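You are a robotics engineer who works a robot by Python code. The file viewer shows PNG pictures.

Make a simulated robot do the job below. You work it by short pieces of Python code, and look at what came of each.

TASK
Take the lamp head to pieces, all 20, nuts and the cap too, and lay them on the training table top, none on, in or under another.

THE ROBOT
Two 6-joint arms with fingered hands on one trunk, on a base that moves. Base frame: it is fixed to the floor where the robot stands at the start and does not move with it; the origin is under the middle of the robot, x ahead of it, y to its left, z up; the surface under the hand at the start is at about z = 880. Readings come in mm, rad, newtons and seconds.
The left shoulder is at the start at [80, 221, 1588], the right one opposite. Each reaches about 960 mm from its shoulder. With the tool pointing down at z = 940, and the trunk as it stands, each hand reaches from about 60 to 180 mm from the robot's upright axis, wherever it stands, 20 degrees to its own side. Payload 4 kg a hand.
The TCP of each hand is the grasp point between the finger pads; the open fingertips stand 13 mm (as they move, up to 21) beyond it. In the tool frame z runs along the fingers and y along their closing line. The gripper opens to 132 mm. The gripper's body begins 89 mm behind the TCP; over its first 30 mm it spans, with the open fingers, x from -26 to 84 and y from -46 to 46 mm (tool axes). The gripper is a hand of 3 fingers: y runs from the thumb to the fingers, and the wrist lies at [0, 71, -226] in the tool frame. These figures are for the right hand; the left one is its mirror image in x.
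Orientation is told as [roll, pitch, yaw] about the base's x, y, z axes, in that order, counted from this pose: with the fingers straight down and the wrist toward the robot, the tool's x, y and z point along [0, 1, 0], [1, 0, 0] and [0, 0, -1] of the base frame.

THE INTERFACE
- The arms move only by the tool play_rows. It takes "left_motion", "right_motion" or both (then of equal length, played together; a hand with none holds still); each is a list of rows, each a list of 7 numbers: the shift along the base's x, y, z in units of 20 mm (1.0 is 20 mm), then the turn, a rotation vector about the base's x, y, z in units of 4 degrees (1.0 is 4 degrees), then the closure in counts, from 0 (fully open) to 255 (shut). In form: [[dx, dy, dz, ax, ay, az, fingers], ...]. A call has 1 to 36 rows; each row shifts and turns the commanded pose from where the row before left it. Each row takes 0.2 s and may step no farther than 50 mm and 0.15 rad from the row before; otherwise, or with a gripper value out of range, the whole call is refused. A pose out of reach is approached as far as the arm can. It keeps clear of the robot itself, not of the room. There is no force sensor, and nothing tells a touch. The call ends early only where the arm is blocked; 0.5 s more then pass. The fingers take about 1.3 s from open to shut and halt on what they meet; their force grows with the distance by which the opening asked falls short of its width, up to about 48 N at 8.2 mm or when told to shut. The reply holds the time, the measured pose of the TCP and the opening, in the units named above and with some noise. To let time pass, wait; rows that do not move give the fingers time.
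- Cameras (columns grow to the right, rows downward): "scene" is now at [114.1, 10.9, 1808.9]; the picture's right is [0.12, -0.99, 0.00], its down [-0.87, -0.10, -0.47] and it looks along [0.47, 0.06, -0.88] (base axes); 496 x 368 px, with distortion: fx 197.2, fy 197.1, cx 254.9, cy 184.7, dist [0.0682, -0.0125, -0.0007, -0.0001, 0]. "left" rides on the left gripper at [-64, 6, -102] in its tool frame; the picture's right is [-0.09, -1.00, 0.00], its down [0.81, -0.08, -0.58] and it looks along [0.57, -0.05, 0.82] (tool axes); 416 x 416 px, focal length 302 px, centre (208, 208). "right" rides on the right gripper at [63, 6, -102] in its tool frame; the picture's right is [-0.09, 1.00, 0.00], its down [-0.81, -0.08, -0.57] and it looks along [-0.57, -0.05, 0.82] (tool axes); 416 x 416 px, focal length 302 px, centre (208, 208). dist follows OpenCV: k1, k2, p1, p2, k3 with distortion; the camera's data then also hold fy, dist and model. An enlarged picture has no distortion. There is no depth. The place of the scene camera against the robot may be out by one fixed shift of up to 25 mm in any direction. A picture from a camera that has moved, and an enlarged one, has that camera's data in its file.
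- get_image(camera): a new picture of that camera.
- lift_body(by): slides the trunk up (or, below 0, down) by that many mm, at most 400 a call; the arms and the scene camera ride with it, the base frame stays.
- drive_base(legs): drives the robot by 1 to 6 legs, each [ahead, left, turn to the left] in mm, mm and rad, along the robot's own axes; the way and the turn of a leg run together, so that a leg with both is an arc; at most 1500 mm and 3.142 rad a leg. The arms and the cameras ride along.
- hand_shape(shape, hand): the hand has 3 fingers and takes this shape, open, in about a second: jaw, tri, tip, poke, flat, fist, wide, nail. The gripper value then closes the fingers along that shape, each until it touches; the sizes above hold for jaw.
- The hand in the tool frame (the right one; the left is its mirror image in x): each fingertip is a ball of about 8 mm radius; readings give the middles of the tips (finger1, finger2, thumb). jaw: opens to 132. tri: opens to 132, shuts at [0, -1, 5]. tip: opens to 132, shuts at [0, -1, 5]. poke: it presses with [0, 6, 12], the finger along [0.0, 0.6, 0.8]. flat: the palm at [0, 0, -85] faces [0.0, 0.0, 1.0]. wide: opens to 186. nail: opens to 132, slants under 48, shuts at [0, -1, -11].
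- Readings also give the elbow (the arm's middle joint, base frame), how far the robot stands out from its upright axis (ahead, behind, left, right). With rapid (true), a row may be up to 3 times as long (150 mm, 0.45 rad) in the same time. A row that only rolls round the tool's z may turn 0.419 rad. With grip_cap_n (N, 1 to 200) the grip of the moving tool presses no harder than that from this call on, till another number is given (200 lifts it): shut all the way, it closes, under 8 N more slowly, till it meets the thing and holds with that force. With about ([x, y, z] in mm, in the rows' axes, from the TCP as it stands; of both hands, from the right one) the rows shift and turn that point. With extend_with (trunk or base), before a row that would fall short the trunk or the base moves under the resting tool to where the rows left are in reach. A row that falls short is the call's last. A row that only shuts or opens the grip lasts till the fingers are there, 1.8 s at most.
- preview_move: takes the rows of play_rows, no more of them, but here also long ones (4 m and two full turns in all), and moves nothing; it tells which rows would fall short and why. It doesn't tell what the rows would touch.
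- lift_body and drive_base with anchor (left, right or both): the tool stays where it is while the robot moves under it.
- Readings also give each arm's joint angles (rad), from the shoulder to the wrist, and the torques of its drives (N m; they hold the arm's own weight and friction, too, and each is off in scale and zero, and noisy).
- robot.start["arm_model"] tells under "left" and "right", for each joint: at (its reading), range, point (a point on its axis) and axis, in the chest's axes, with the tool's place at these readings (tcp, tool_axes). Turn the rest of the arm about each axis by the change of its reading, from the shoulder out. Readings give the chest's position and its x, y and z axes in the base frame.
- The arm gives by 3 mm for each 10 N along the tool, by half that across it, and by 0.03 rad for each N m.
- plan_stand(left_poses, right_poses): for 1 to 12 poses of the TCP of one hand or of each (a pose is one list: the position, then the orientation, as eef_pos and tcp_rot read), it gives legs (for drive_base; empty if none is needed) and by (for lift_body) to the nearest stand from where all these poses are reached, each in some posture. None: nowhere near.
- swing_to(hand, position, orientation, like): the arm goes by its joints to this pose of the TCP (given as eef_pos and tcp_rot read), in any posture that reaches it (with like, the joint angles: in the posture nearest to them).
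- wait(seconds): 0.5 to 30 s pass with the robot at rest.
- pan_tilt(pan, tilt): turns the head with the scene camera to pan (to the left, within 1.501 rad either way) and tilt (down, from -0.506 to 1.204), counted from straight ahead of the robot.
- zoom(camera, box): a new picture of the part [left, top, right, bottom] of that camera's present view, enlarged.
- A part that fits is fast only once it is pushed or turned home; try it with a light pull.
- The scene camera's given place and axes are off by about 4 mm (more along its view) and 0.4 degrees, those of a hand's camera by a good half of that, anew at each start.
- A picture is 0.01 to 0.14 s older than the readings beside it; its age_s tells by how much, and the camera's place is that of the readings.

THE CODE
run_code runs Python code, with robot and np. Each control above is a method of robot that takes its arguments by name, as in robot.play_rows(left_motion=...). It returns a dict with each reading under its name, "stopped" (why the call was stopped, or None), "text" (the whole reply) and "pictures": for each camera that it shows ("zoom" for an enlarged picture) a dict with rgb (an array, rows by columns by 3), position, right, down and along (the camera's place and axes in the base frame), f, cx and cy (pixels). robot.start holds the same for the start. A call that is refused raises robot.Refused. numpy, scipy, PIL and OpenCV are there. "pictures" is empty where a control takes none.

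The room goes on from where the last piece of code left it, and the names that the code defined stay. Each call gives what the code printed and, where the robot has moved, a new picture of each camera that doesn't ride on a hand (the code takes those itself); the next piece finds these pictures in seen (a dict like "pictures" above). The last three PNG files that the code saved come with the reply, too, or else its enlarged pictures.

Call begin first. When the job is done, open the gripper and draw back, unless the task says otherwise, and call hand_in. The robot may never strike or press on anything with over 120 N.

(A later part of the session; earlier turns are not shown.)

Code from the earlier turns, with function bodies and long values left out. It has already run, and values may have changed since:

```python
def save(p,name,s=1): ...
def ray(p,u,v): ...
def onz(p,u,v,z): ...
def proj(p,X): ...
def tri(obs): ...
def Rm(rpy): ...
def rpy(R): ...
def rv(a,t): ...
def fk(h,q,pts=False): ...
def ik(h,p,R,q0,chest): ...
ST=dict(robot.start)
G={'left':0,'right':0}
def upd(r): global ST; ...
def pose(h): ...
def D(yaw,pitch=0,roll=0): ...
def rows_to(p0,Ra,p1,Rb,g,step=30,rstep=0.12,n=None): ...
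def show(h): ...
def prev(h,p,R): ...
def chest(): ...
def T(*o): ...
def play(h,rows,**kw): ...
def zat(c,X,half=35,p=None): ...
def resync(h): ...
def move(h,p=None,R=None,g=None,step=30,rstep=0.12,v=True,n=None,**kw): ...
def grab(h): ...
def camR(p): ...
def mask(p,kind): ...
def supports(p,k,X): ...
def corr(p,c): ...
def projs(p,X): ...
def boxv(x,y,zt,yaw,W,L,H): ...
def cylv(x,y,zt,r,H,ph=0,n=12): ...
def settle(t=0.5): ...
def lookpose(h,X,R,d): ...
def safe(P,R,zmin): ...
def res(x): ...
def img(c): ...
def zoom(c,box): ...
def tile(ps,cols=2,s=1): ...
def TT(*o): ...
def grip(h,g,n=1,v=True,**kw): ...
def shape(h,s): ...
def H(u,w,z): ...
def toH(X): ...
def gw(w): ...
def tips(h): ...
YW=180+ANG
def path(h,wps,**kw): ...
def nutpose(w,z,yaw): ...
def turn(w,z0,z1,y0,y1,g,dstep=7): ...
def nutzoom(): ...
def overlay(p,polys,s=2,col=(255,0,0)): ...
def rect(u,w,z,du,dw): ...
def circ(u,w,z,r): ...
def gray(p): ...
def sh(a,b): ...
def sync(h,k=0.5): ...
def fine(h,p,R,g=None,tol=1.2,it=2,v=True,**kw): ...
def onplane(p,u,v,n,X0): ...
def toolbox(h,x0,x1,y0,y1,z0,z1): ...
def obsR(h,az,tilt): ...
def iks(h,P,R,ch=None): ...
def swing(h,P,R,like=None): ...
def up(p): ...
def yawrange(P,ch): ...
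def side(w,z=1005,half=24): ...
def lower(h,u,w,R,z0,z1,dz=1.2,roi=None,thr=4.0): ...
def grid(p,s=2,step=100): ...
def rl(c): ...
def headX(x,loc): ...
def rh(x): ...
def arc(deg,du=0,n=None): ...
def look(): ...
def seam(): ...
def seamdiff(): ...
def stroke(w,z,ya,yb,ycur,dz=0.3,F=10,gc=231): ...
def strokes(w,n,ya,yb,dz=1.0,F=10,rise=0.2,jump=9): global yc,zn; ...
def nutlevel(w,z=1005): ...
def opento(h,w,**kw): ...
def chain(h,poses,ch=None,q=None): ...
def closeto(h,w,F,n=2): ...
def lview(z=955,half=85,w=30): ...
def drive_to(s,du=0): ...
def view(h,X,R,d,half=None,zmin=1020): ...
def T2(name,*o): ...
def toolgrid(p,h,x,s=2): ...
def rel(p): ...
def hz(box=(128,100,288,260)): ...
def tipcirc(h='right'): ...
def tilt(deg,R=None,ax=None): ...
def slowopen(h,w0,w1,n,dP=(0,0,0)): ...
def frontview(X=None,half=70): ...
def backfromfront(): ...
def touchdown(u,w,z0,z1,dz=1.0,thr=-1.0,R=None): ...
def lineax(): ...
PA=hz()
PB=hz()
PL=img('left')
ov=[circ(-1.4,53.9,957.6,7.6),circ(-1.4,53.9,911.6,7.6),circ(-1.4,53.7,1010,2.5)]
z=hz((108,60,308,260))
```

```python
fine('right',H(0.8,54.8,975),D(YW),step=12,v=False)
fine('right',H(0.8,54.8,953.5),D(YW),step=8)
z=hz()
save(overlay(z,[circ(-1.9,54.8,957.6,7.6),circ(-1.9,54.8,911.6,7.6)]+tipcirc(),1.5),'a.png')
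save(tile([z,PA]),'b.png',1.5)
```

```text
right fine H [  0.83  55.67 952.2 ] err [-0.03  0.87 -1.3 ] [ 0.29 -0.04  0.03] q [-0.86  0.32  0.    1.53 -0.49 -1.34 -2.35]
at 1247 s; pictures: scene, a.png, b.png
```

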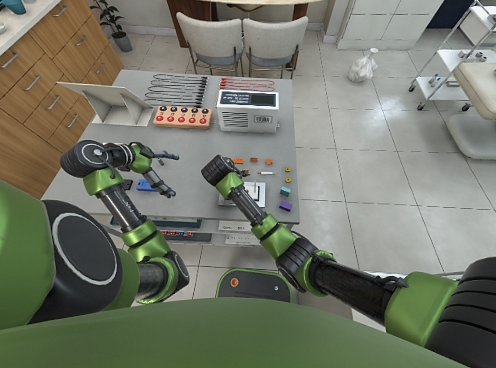

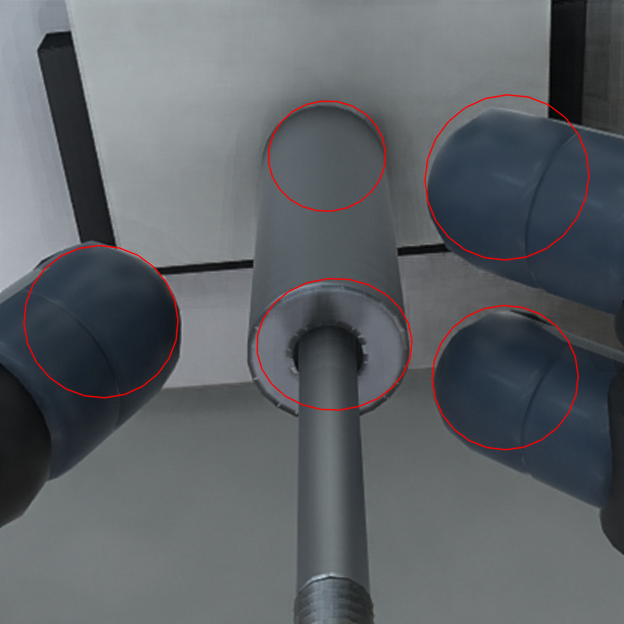

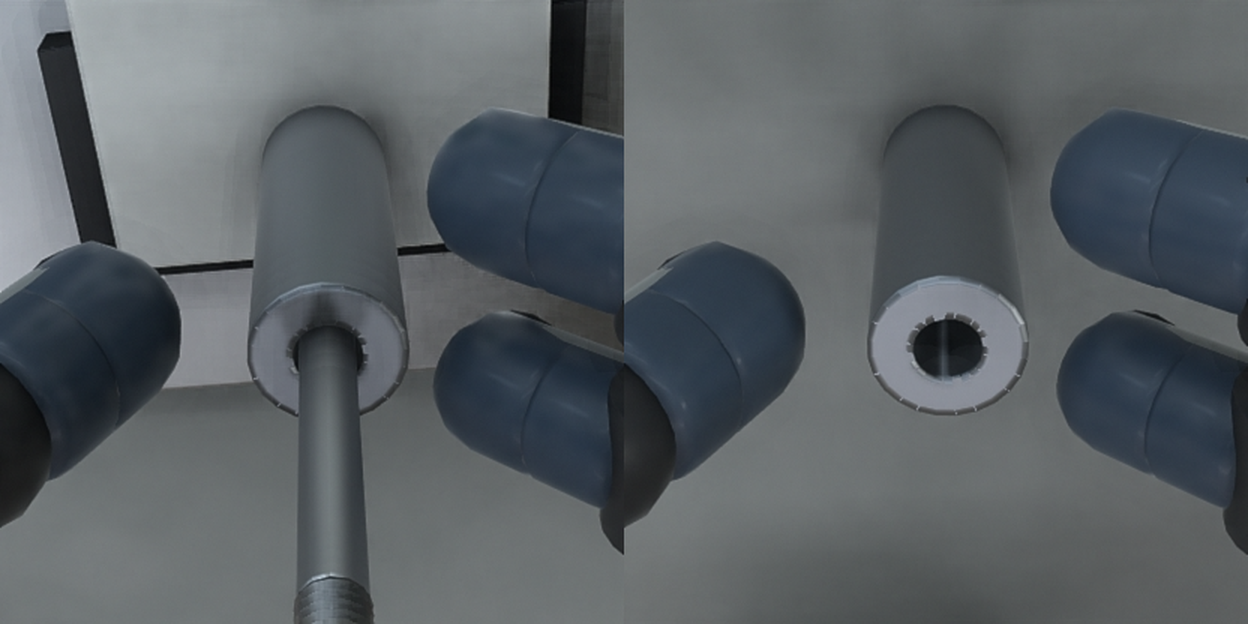

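```python
closeto('right',10,6)
closeto('right',3,6)
ims=[hz()];ls=[lview(955,70,50)]
for zz in (962,985):
    move('right',H(0.6,54.8,zz),D(YW),step=4,v=False);settle()
    print(toH(pose('right')[0]),ST['right_width'],ST['right_joint torques'][:4])
    ims.append(hz());ls.append(lview(955,70,50))
save(tile(ims+ls,3),'a.png',1.2)
```

```text
closed w 9.8 span-16 7.7 [[11.6, 12.0, 5.4], [-10.7, 11.3, 5.0], [-0.3, -12.1, 2.8]]
closed w 8.8 span-16 7.4 [[12.0, 12.5, 4.8], [-10.7, 11.3, 5.0], [-0.3, -11.5, 3.2]]
[ -0.3   55.24 963.7 ] 8.7 [0.42, 12.49, 2.54, 6.8]
[  1.32  54.03 984.4 ] 8.9 [0.67, 12.14, 2.66, 6.73]
at 1257 s; pictures: scene, a.png
```

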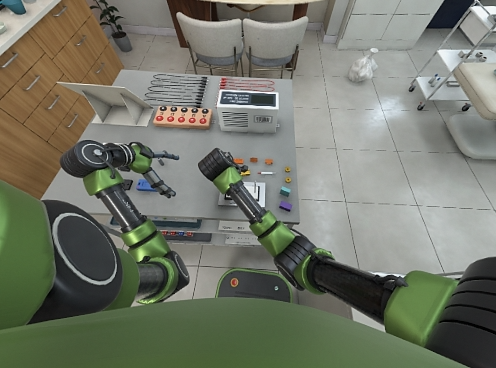

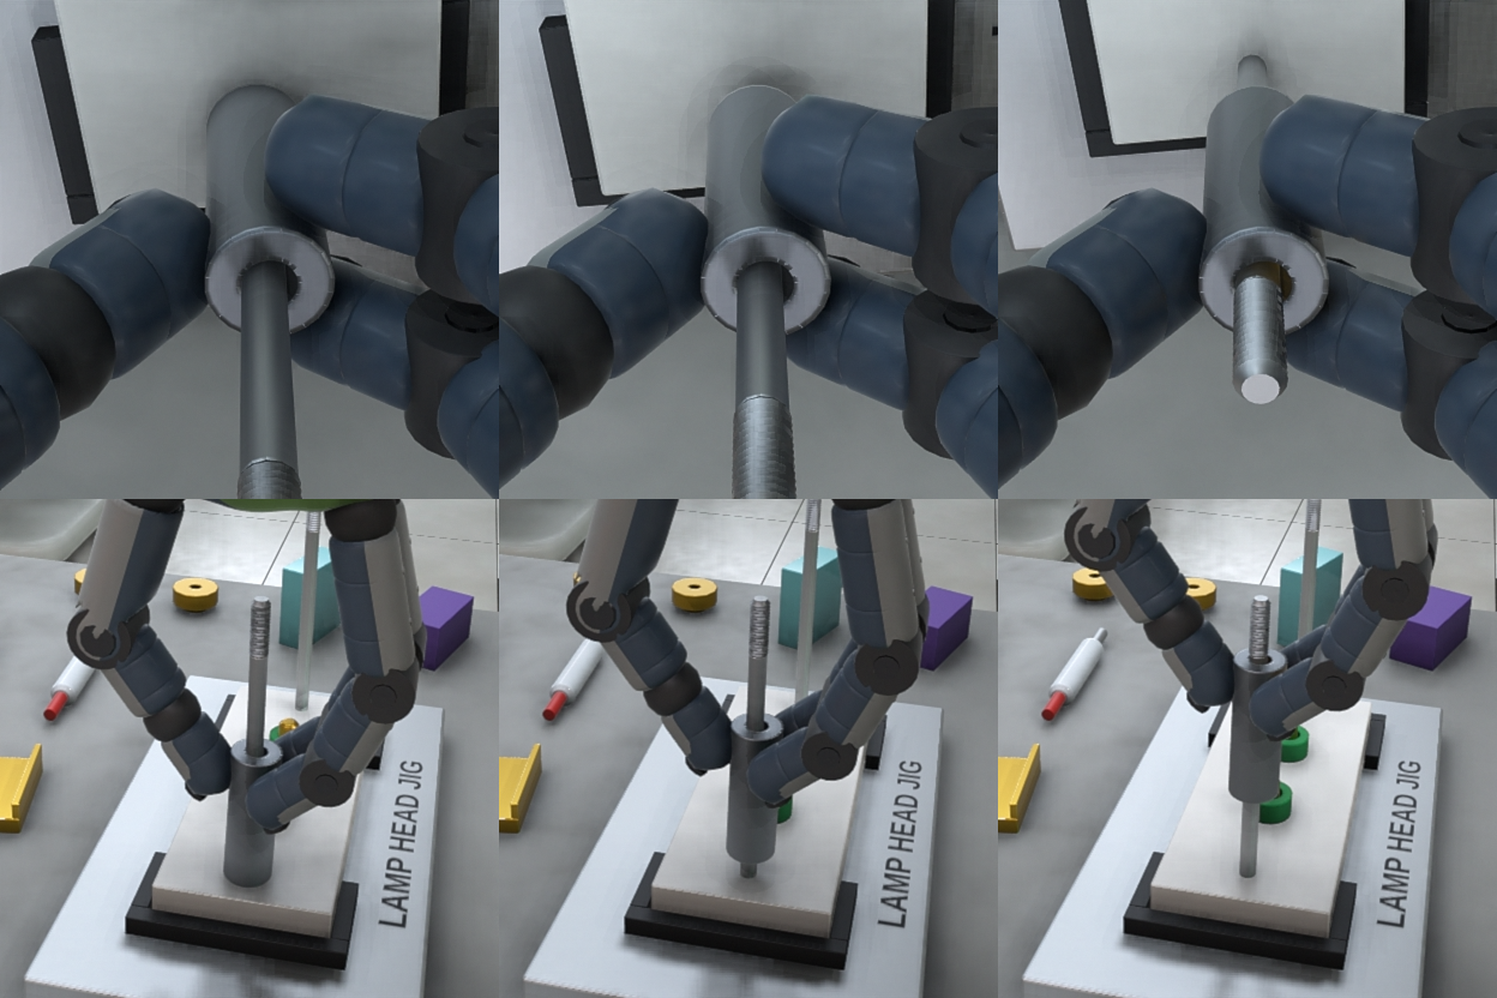

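```python
ims=[];ls=[]
for zz in (1005,1030,1070):
    move('right',H(1.3,55.3,zz),D(YW),step=5,v=False);settle()
    print(toH(pose('right')[0]),ST['right_width'],ST['right_joint torques'][:4])
    ims.append(hz());ls.append(lview(990,120,50))
save(tile(ims+ls,3),'a.png',1.0)
```

```text
[   0.96   53.15 1003.6 ] 8.9 [0.63, 12.78, 2.87, 6.39]
[   1.61   55.42 1028.8 ] 9.0 [0.45, 13.2, 2.67, 6.48]
[   1.73   54.21 1069.8 ] 8.3 [1.11, 13.76, 2.51, 6.26]
at 1264 s; pictures: scene, a.png
```

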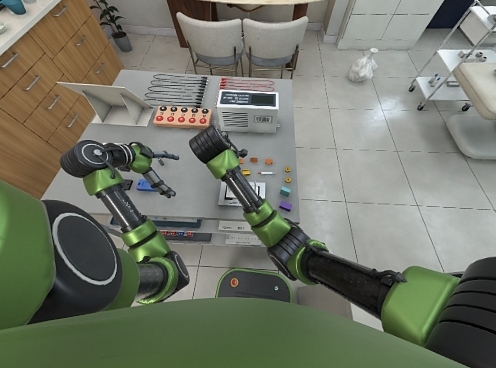

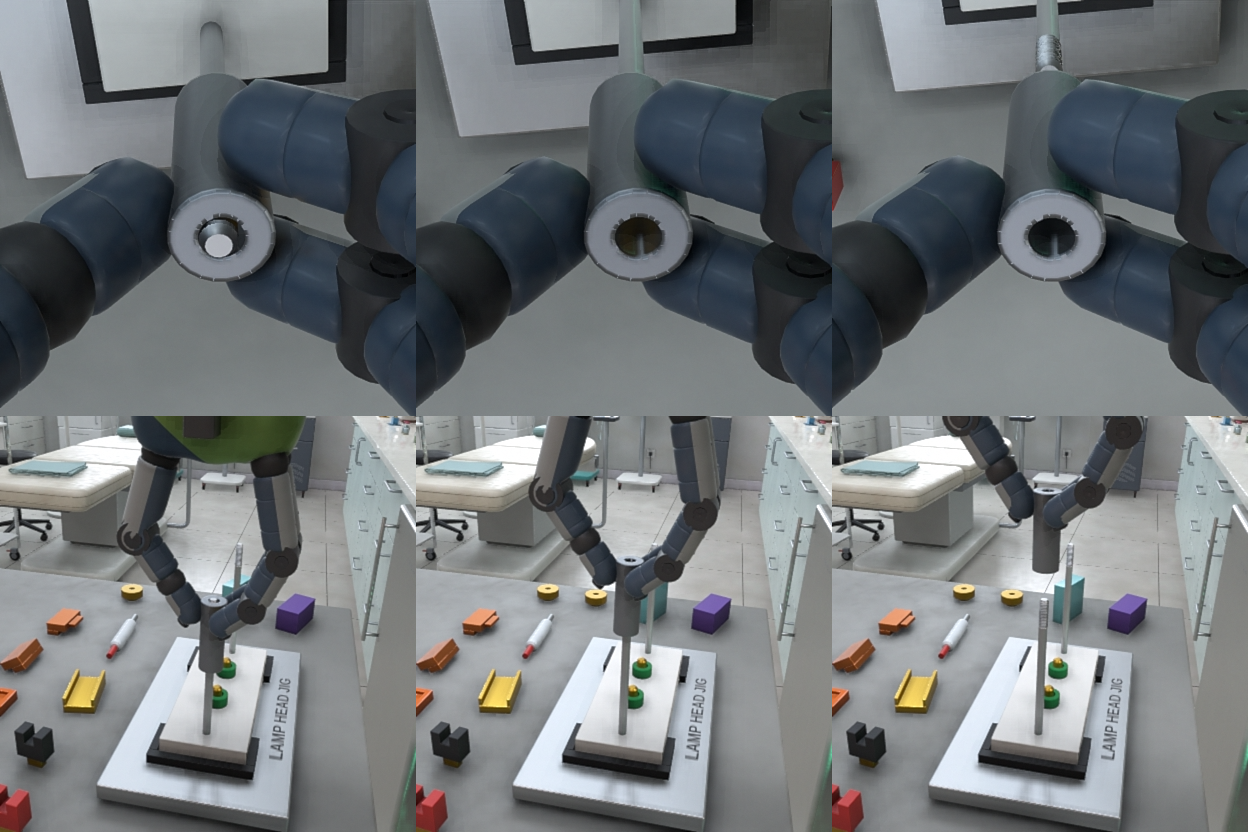

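```python
move('right',H(50,30,1085),D(YW),step=15,v=False)
drive_to(280)
move('right',H(140,322,1000),D(YW),step=25)
PL=img('left')
fine('right',H(140,322,932),D(YW),step=15)
pr=img('right')
zz=touchdown(140,322,925,920,dz=1.0,thr=-0.8)
PA=hz();
save(tile([pr,PA,up(zat('left',H(140,322,905),50,PL))],3),'a.png',1.2)
```

```text
drive None [72.2, 276.2, -0.002] right at [  50.79  310.2  1083.9 ]
right at [683.2 430.2 999.2] err [-0.92 -1.25 -0.8 ] [-0.29  0.04  0.09] w 8.2 q [-0.68  0.62  0.    1.19 -0.4  -1.23 -2.51]
right fine H [139.66 321.67 931.8 ] err [-0.32 -0.35 -0.2 ] [-0.17 -0.01  0.09] q [-0.68  0.62  0.    0.99 -0.44 -1.05 -2.42]
924.0 [139.97 321.85 922.7 ] [918.73 917.66 918.6 ] F 0.7
923.0 [140.1  322.34 922.6 ] [917.04 917.56 918.5 ] F 0.5
922.0 [140.1  322.34 922.6 ] [917.04 917.56 918.5 ] F -0.0
921.0 [140.05 321.54 920.1 ] [914.84 915.06 917.2 ] F -0.9
920.0 [140.34 321.42 919.7 ] [914.44 914.86 916.8 ] F -1.7
at 1280 s; pictures: scene, a.png
```

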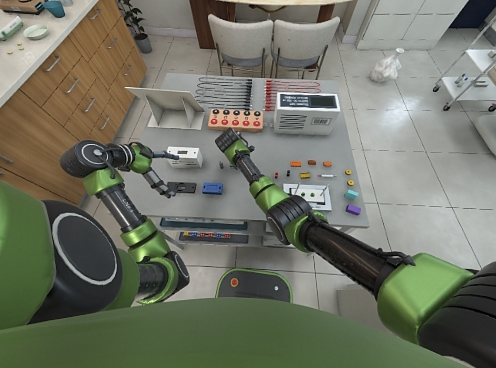

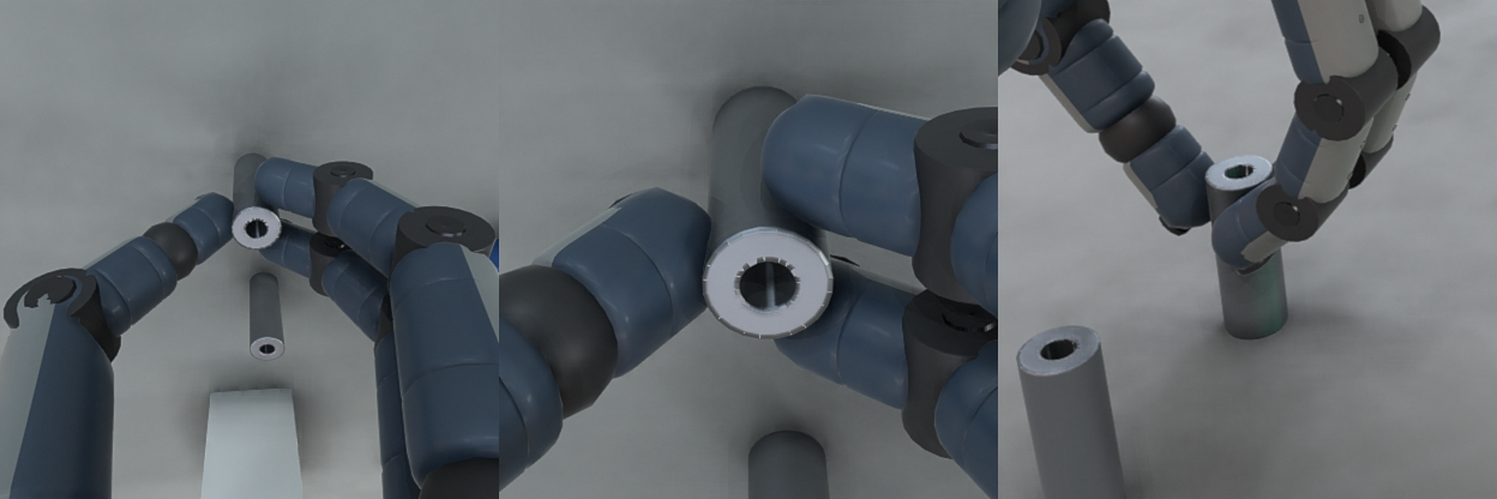

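```python
move('right',H(140,322,920.5),v=False)
slowopen('right',3,14,4);opento('right',26,grip_cap_n=12)
move('right',H(140,322,965),step=10,v=False)
PB=hz()
move('right',H(100,300,1060),step=25,v=False)
l1=up(zat('left',H(140,350,905),60,PL))
move('right',H(0,270,1075),D(YW),step=25,v=False)
drive_to(0)
PL=img('left')
fine('right',H(0,0,1040),D(YW),step=20)
z=hz((128,20,288,180))
save(tile([PB,l1]),'b.png',1.2)
save(overlay(z,[circ(-2,-21.4,920,7.5),circ(-1.2,19.3,920,7.5),circ(-1.2,19.3,911.8,7.5),circ(-2,-21.4,911.8,7.5)],2),'a.png')
save(lview(920,35,0),'c.png',2)
```

```text
open 27.5
drive None [91.9, -3.4, -0.002] right at [   0.84  -11.38 1078.5 ]
right fine H [  -0.08    0.31 1041.5 ] err [-0.1  0.3  1.5] [ 0.18 -0.05  0.03] q [-0.78  0.29  0.    1.83 -0.43 -1.56 -2.55]
at 1295 s; pictures: scene, b.png, a.png, c.png
```

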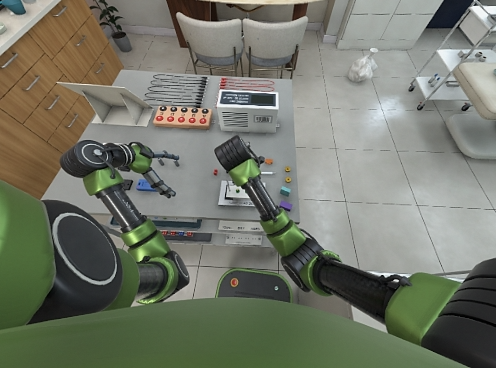

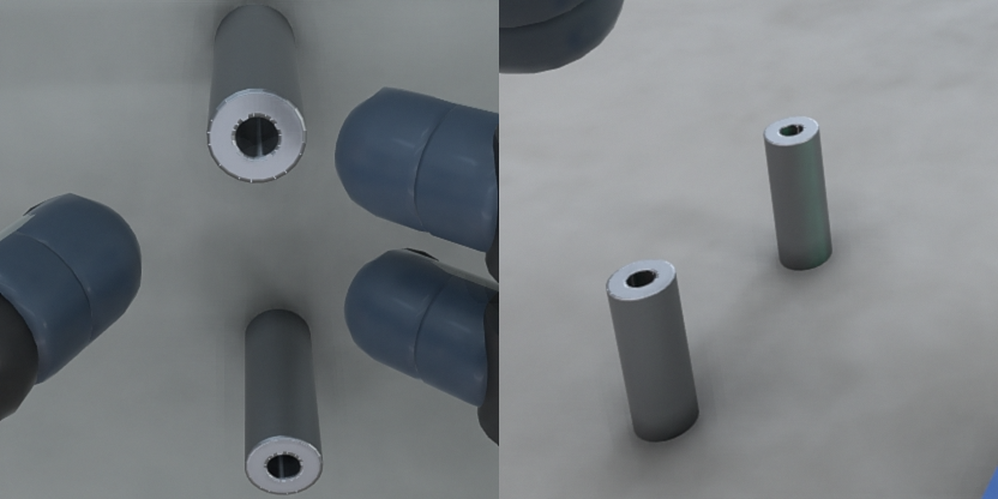

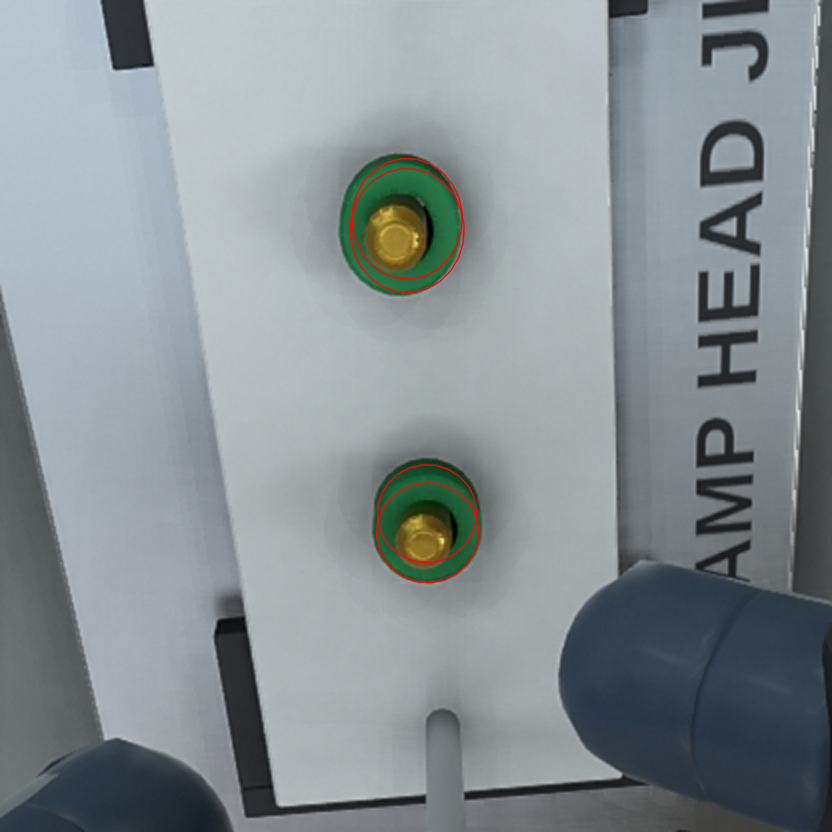

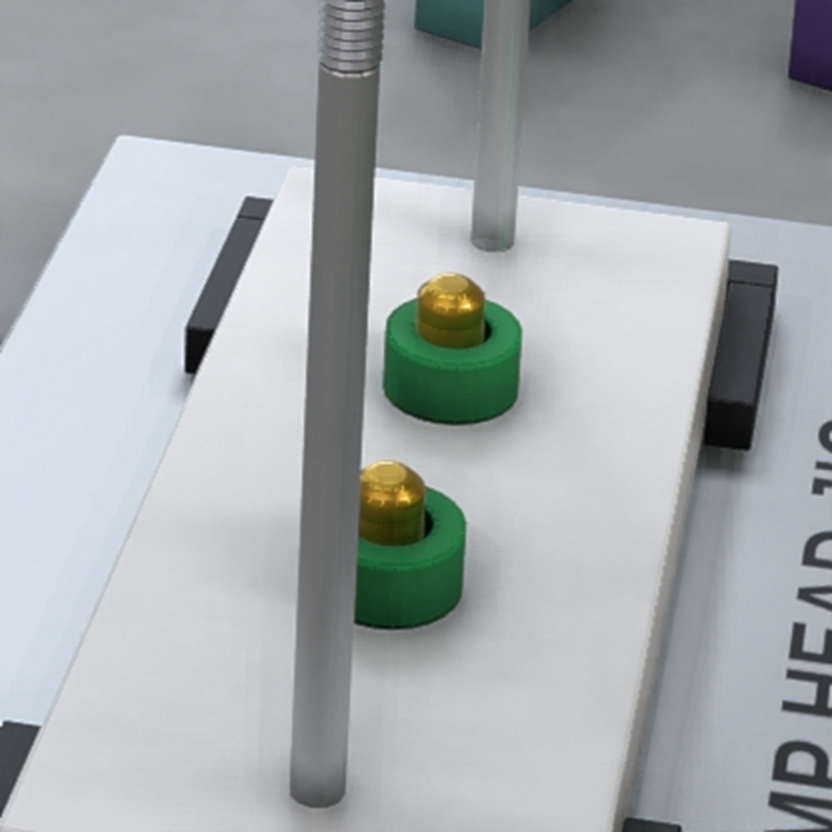

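```python
opento('right',22,grip_cap_n=12)
fine('right',H(1.3,-21.4,990),D(YW),step=15,v=False)
fine('right',H(1.3,-21.4,940),D(YW),step=10)
z=hz()
save(overlay(z,[circ(-1.4,-21.4,920,8),circ(-1.4,-21.4,911.8,8)]+tipcirc(),1.5),'a.png')
save(tile([img('right'),lview(975,75,-20)]),'c.png',1.6)
```

```text
open 20.9
right fine H [ -0.45 -21.62 939.6 ] err [-1.73 -0.34 -0.4 ] [-0.04 -0.23  0.09] q [-0.74  0.17  0.    1.69 -0.43 -1.3  -2.47]
at 1304 s; pictures: scene, a.png, c.png
```

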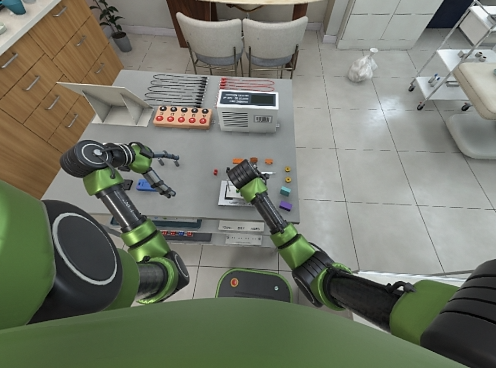

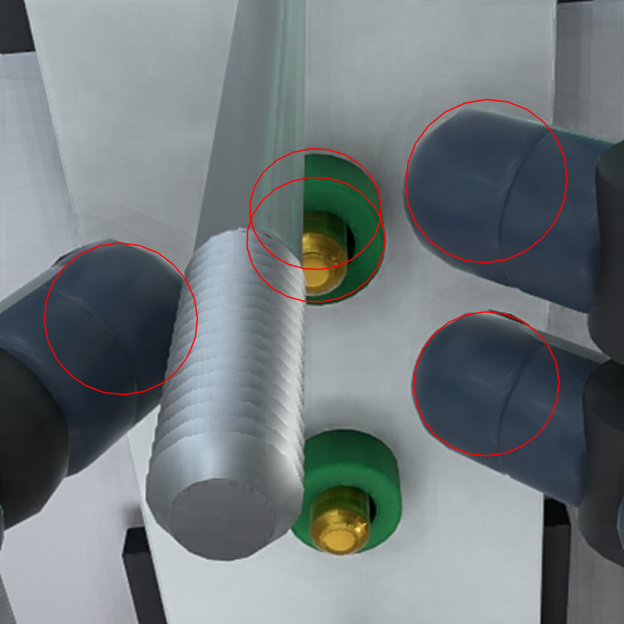

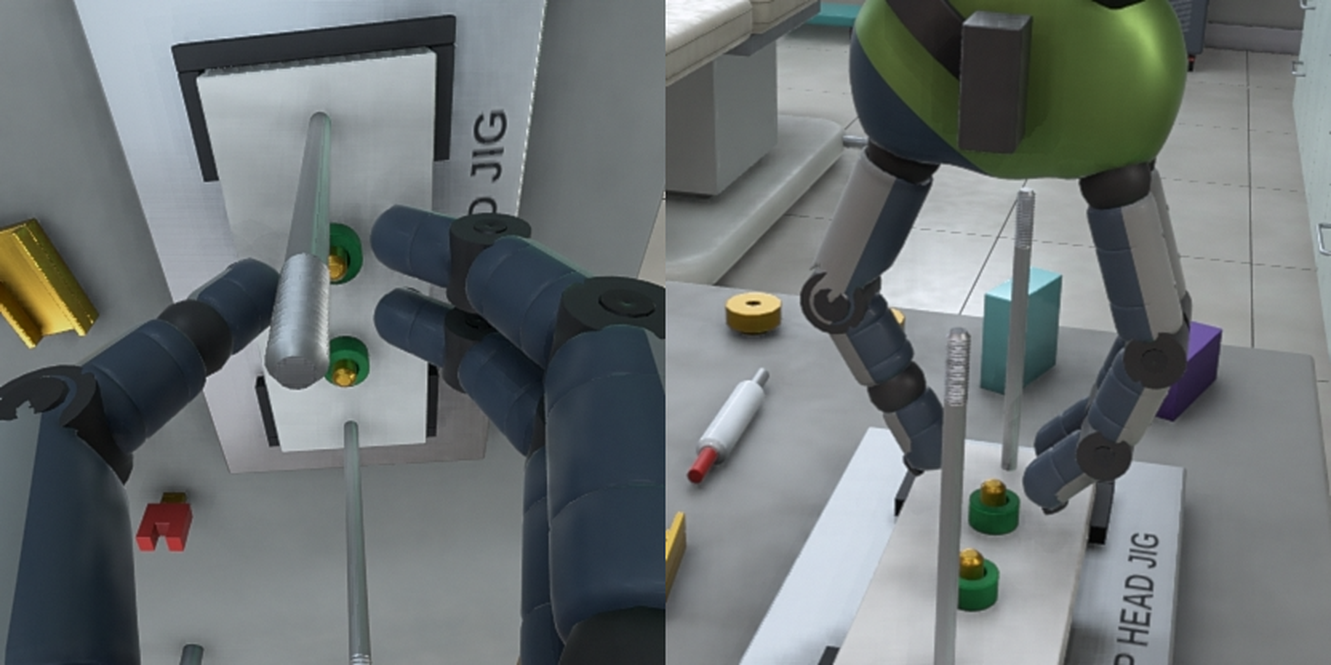

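```python
fine('right',H(1.1,-21.2,931),D(YW),step=5)
zz=touchdown(1.1,-21.2,929,923.5,dz=1.0,thr=-0.9)
z=hz()
save(overlay(z,[circ(-1.6,-21.2,920,8),circ(-1.6,-21.2,911.8,8)]+tipcirc(),1.5),'a.png')
save(tile([lview(920,28,-20),lview(1010,50,-20)]),'c.png',1.6)
```

```text
right fine H [  0.91 -20.81 929.8 ] err [-0.22  0.38 -1.2 ] [-0.04 -0.23  0.09] q [-0.74  0.17  0.    1.66 -0.44 -1.28 -2.46]
928.0 [  0.88 -22.71 927.8 ] [921.54 922.31 923.48] F -0.1
927.0 [  1.81 -20.87 928.2 ] [921.94 922.71 923.88] F -0.1
926.0 [  2.36 -21.51 926.  ] [919.74 920.51 921.68] F -0.2
925.0 [  2.19 -19.69 925.4 ] [920.33 919.91 921.08] F -1.6
924.0 [  2.08 -19.78 925.2 ] [920.13 919.71 920.88] F -2.8
at 1313 s; pictures: scene, a.png, c.png
```

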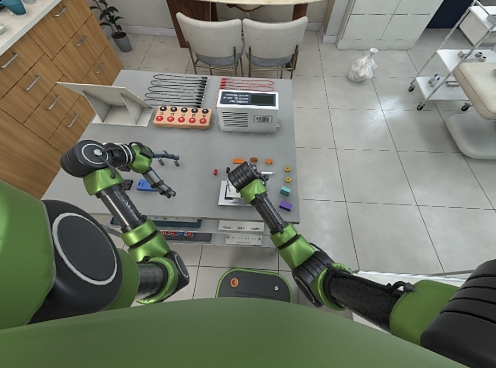

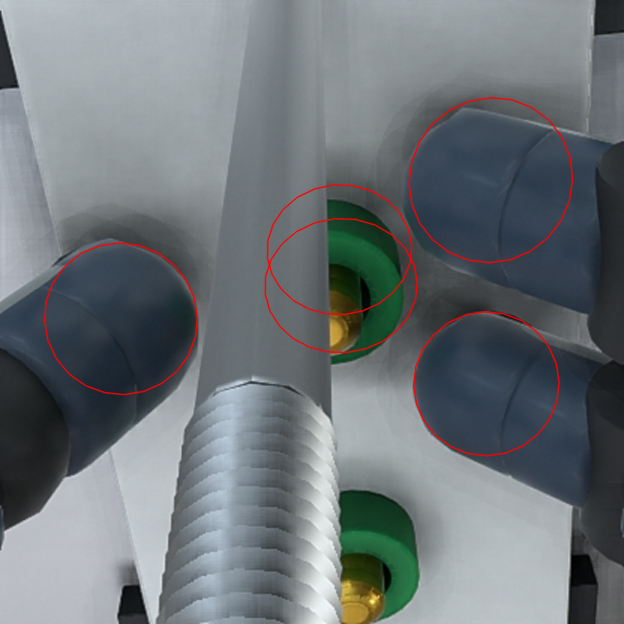

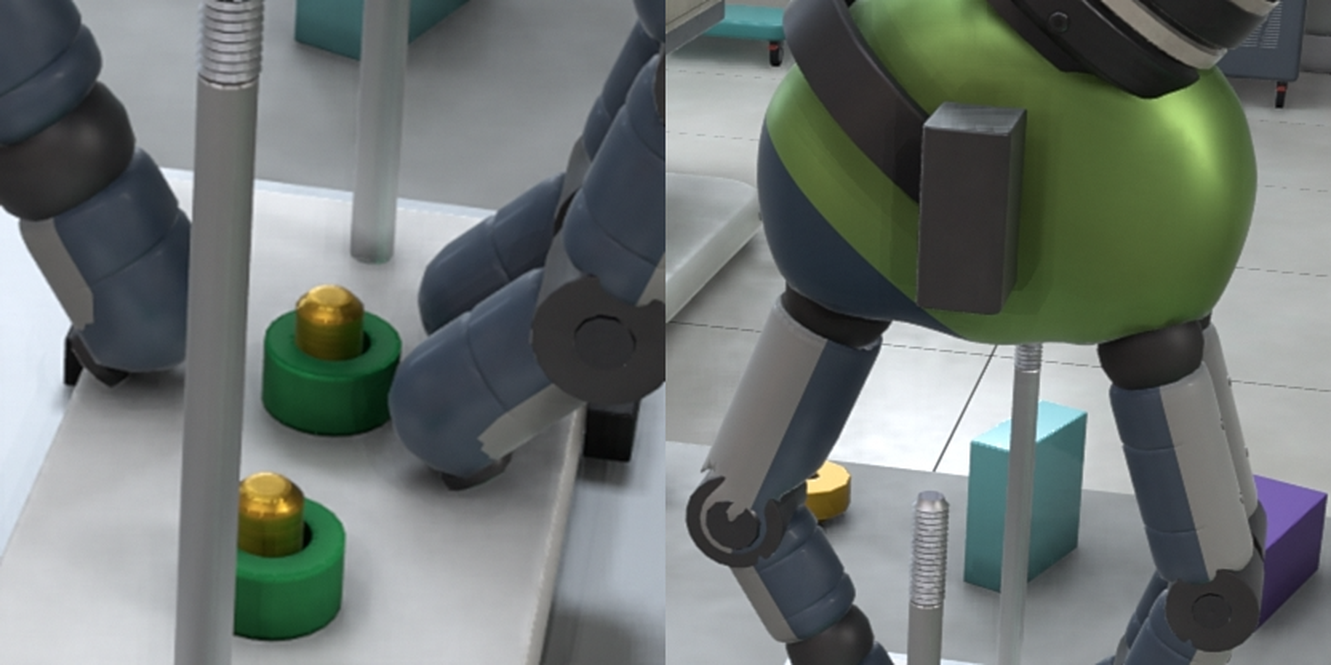

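```python
move('right',H(1.1,-21.0,924.6),v=False)
closeto('right',10,5)
closeto('right',3,5)
ims=[hz()];ls=[lview(920,28,-20)]
for zz in (930,945):
    move('right',H(1.3,-21.0,zz),D(YW),step=3,v=False);settle()
    print(toH(pose('right')[0]),ST['right_width'],ST['right_joint torques'][:4])
    ims.append(hz());ls.append(lview(925,28,-20))
save(tile(ims+ls,3),'a.png',1.2)
```

```text
closed w 11.3 span-16 8.6 [[10.9, 12.5, 5.6], [-11.9, 12.1, 4.4], [-0.2, -12.3, 2.8]]
closed w 11.3 span-16 8.6 [[10.9, 12.5, 5.6], [-11.9, 12.1, 4.4], [-0.2, -12.3, 2.8]]
[  1.65 -20.26 930.  ] 10.6 [0.16, 10.16, 2.66, 6.99]
[  2.4 -19.5 945.5] 10.6 [0.6, 10.39, 2.85, 6.57]
at 1319 s; pictures: scene, a.png
```

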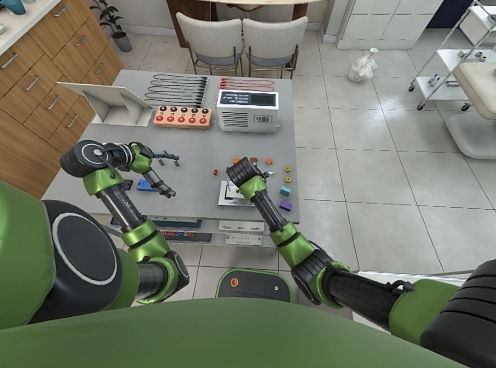

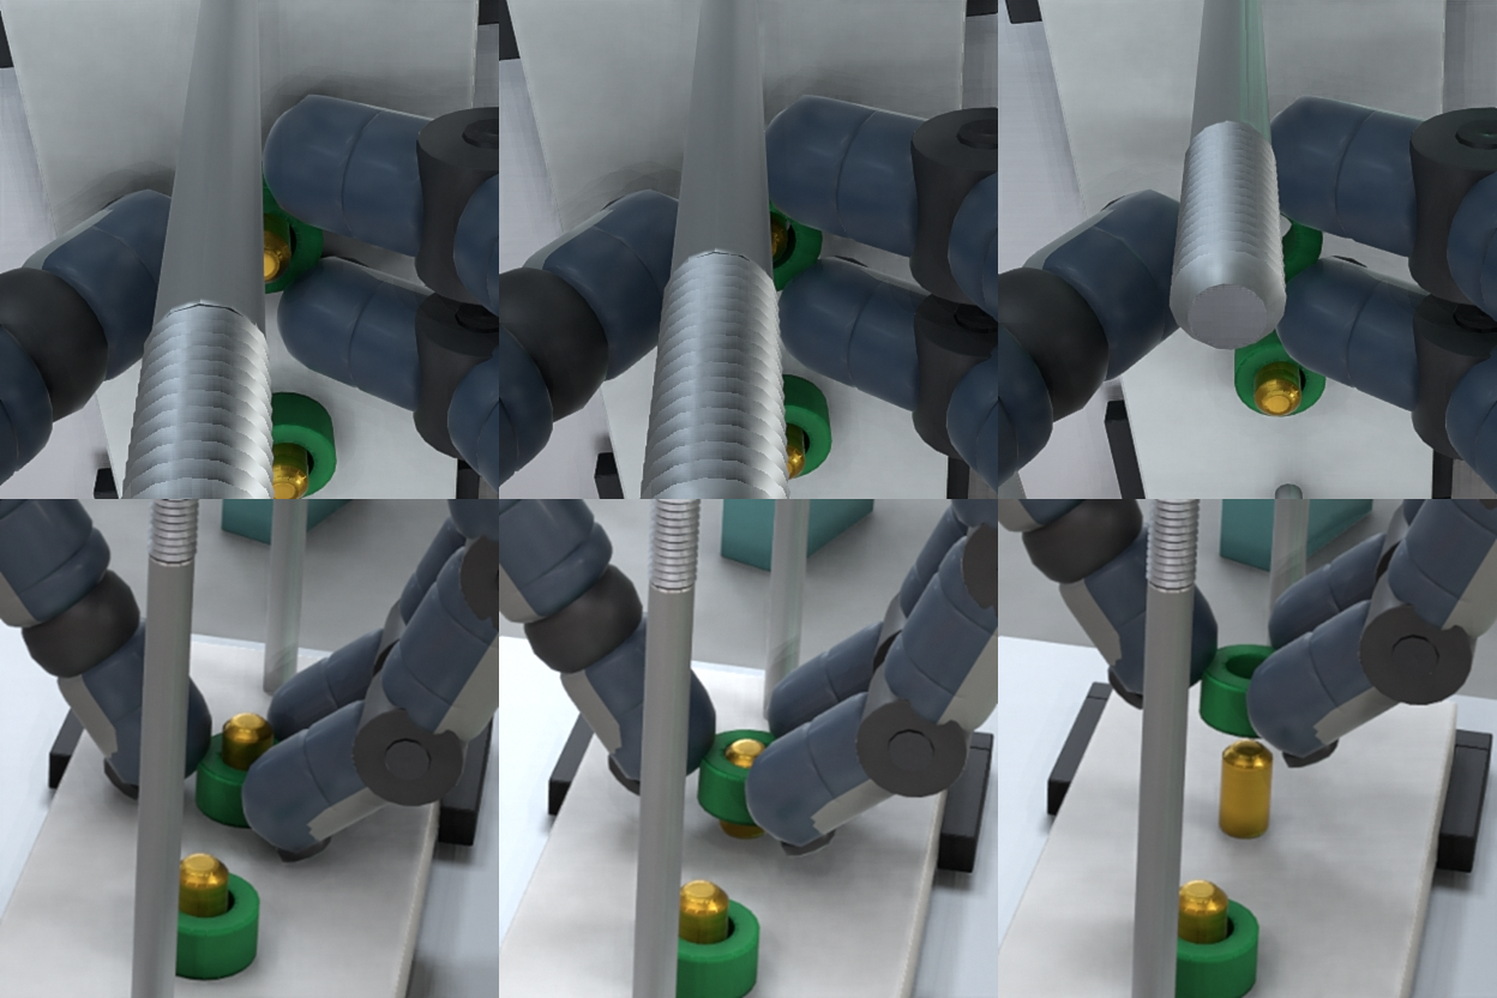

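```python
chain('right',[(H(25,148,1035),D(YW)),(H(25,148,893),D(YW)),(H(-45,148,1035),D(YW)),(H(-45,148,893),D(YW))])
move('right',H(1.3,-21.0,1038),D(YW),step=10,v=False)
a1=hz()
path('right',[(H(25,148,1038),D(YW),G['right'],10),(H(25,148,930),D(YW),G['right'],8)])
fine('right',H(25,148,902),D(YW),step=8)
a2=hz()
save(tile([a1,a2,img('right')],3),'a.png',1.2)
```

```text
[  25.  148. 1035.] 184 [-0.94  0.61  0.    1.29 -0.52 -1.44 -2.32] OK
[ 25. 148. 893.] 184 [-0.94  0.6   0.    0.9  -0.59 -1.09 -2.1 ] OK
[ -45.  148. 1035.] 184 [-1.04  0.5   0.    1.49 -0.56 -1.55 -2.28] OK
[-45. 148. 893.] 184 [-1.04  0.45  0.    1.15 -0.6  -1.23 -2.07] OK
right fine H [ 24.89 148.37 903.1 ] err [-0.13  0.36  1.1 ] [ 0.17  0.07 -0.08] q [-0.95  0.58  0.    0.98 -0.58 -1.13 -2.12]
at 1328 s; pictures: scene, a.png
```

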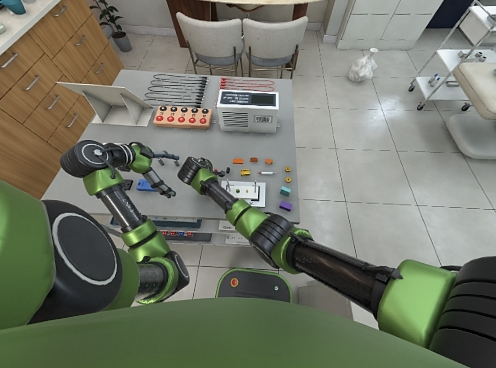

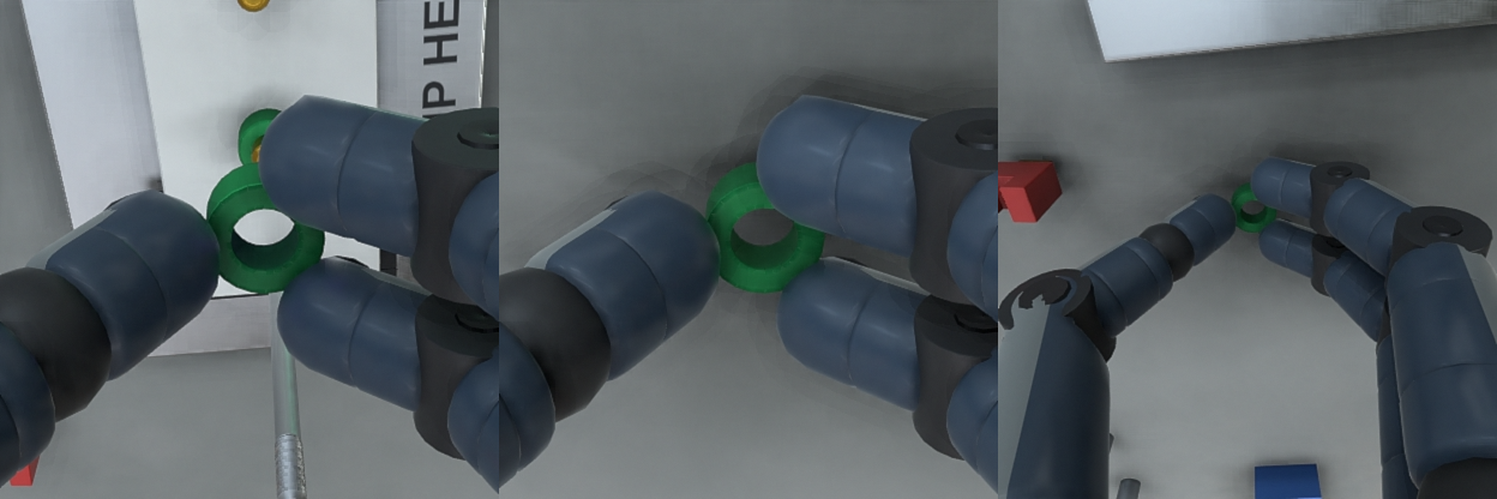

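```python
zz=touchdown(25,148,897,892,dz=1.0,thr=-0.8)
a1=hz()
slowopen('right',3,14,4);opento('right',22,grip_cap_n=12)
a2=hz()
move('right',H(25,150,940),step=10,v=False)
a3=hz()
move('right',H(25,150,1040),step=20,v=False)
save(tile([a1,a2,a3],3),'a.png',1.2)
```

```text
896.0 [ 24.18 148.21 897.3 ] [893.07 892.95 894.49] F -0.8
895.0 [ 25.13 148.85 895.4 ] [891.17 891.05 892.59] F -0.9
894.0 [ 25.44 147.63 893.9 ] [889.65 889.57 891.09] F -4.8
open 20.1
at 1338 s; pictures: scene, a.png
```

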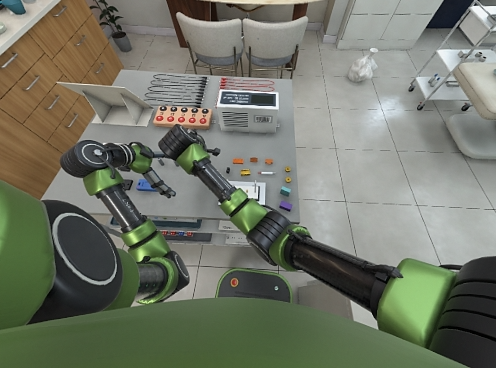

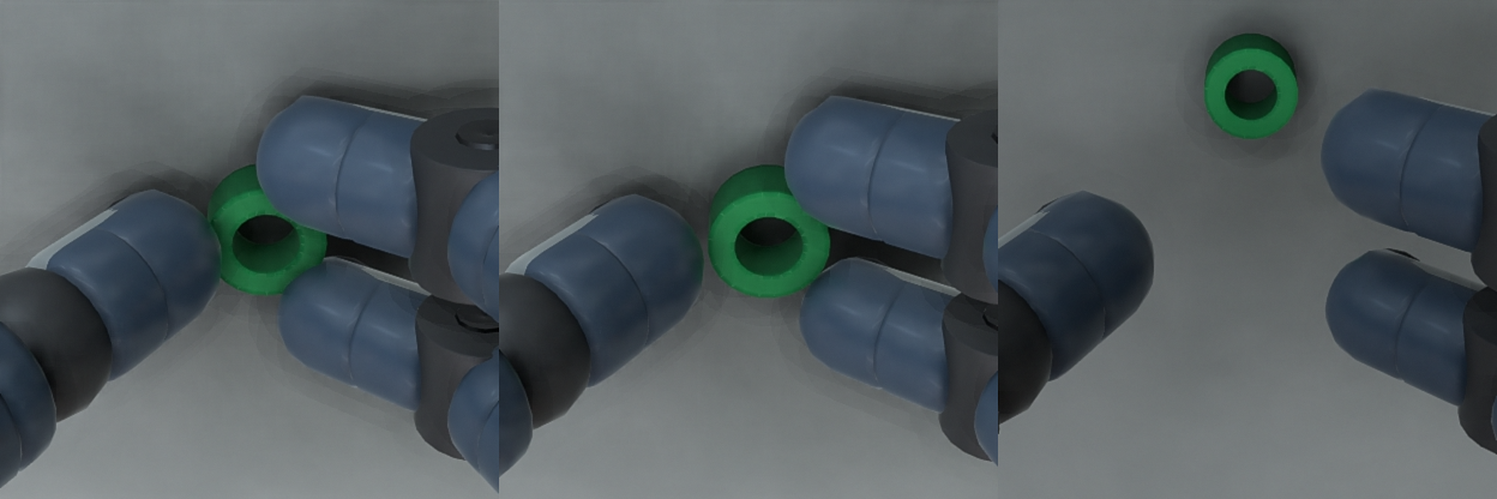

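```python
opento('right',22,grip_cap_n=12)
move('right',H(1.5,19.2,1040),D(YW),step=25,v=False)
fine('right',H(1.5,19.2,990),D(YW),step=15,v=False)
fine('right',H(1.5,19.2,936),D(YW),step=10)
z=hz()
save(overlay(z,[circ(-1.2,19.2,920,7.7),circ(-1.2,19.2,911.8,7.7)]+tipcirc(),1.5),'a.png')
save(tile([img('right'),lview(975,95,20)]),'c.png',1.6)
```

```text
open 22.3
right fine H [  1.16  18.76 937.1 ] err [-0.31 -0.46  1.1 ] [ 0.16  0.24 -0.08] q [-0.81  0.25  0.    1.58 -0.46 -1.3  -2.4 ]
at 1348 s; pictures: scene, a.png, c.png
```

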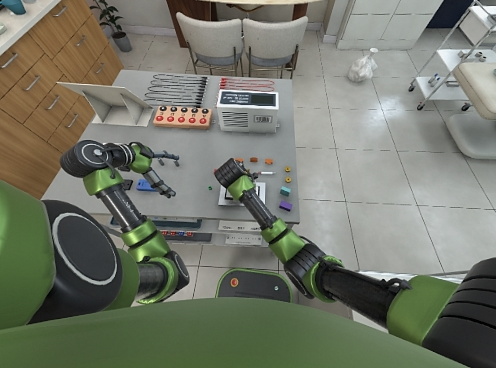

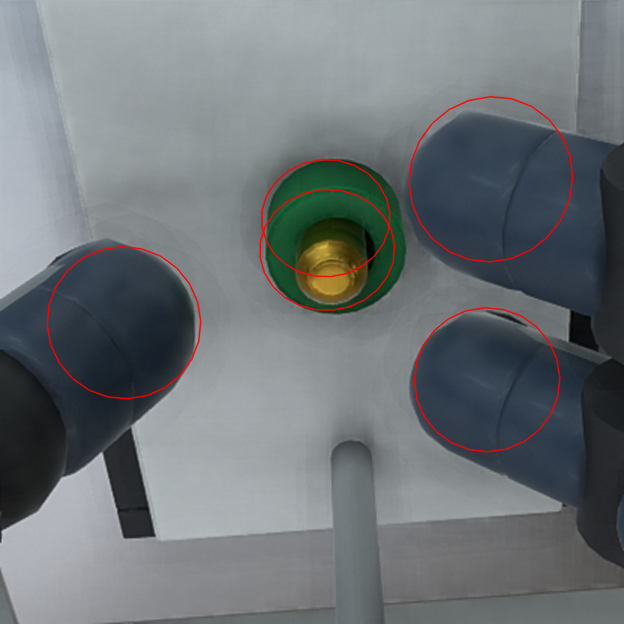

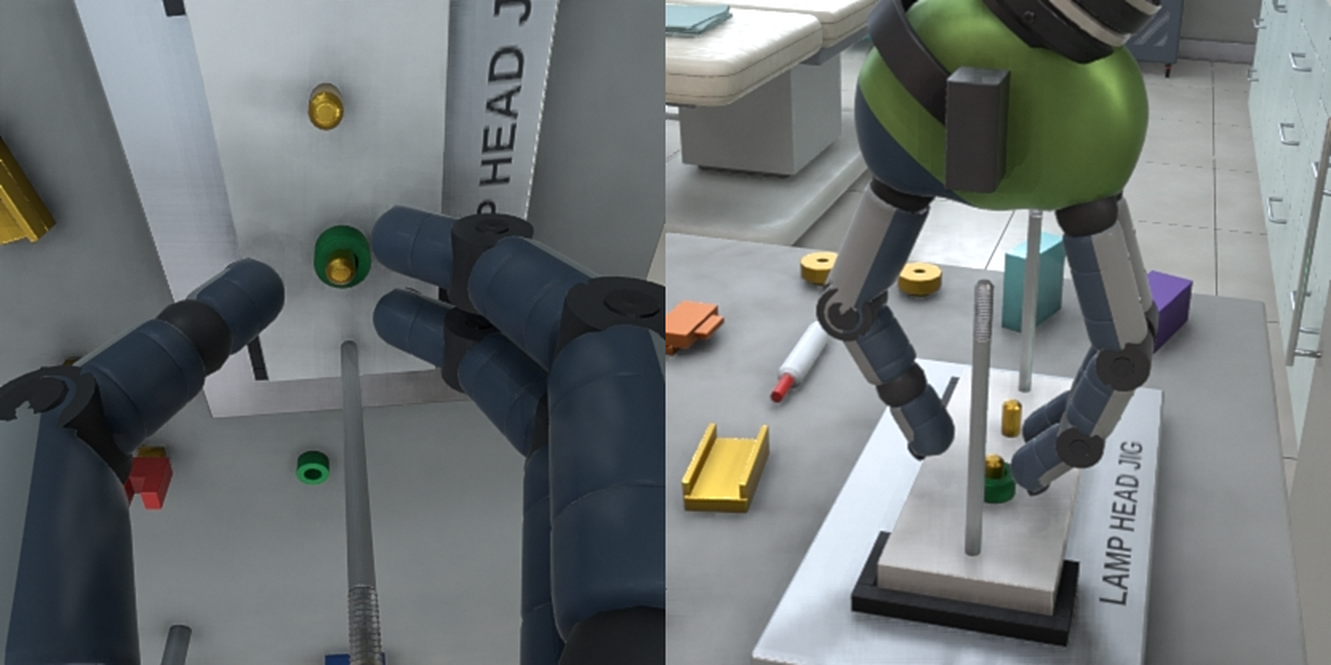

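```python
fine('right',H(0.6,19.3,931),D(YW),step=5)
zz=touchdown(0.6,19.3,929,923.5,dz=1.0,thr=-0.9)
z=hz()
save(overlay(z,[circ(-2.0,19.3,920,8),circ(-2.0,19.3,911.8,8)]+tipcirc(),1.5),'a.png')
save(tile([lview(920,28,20),lview(1010,50,20)]),'c.png',1.6)
```

```text
right fine H [  0.48  19.11 931.7 ] err [-0.11 -0.2   0.7 ] [-0.27 -0.19 -0.02] q [-0.81  0.24  0.    1.57 -0.48 -1.29 -2.39]
928.0 [ -0.21  19.26 926.5 ] [921.5  920.78 922.86] F -0.5
927.0 [ -0.21  19.26 926.6 ] [921.6  920.88 922.96] F 0.2
926.0 [  2.82  19.66 925.7 ] [920.7  919.98 922.06] F -0.9
925.0 [  2.31  19.49 925.5 ] [920.5  919.78 921.86] F -1.4
924.0 [  2.71  19.46 925.3 ] [920.26 919.55 921.7 ] F -4.6
at 1355 s; pictures: scene, a.png, c.png
```

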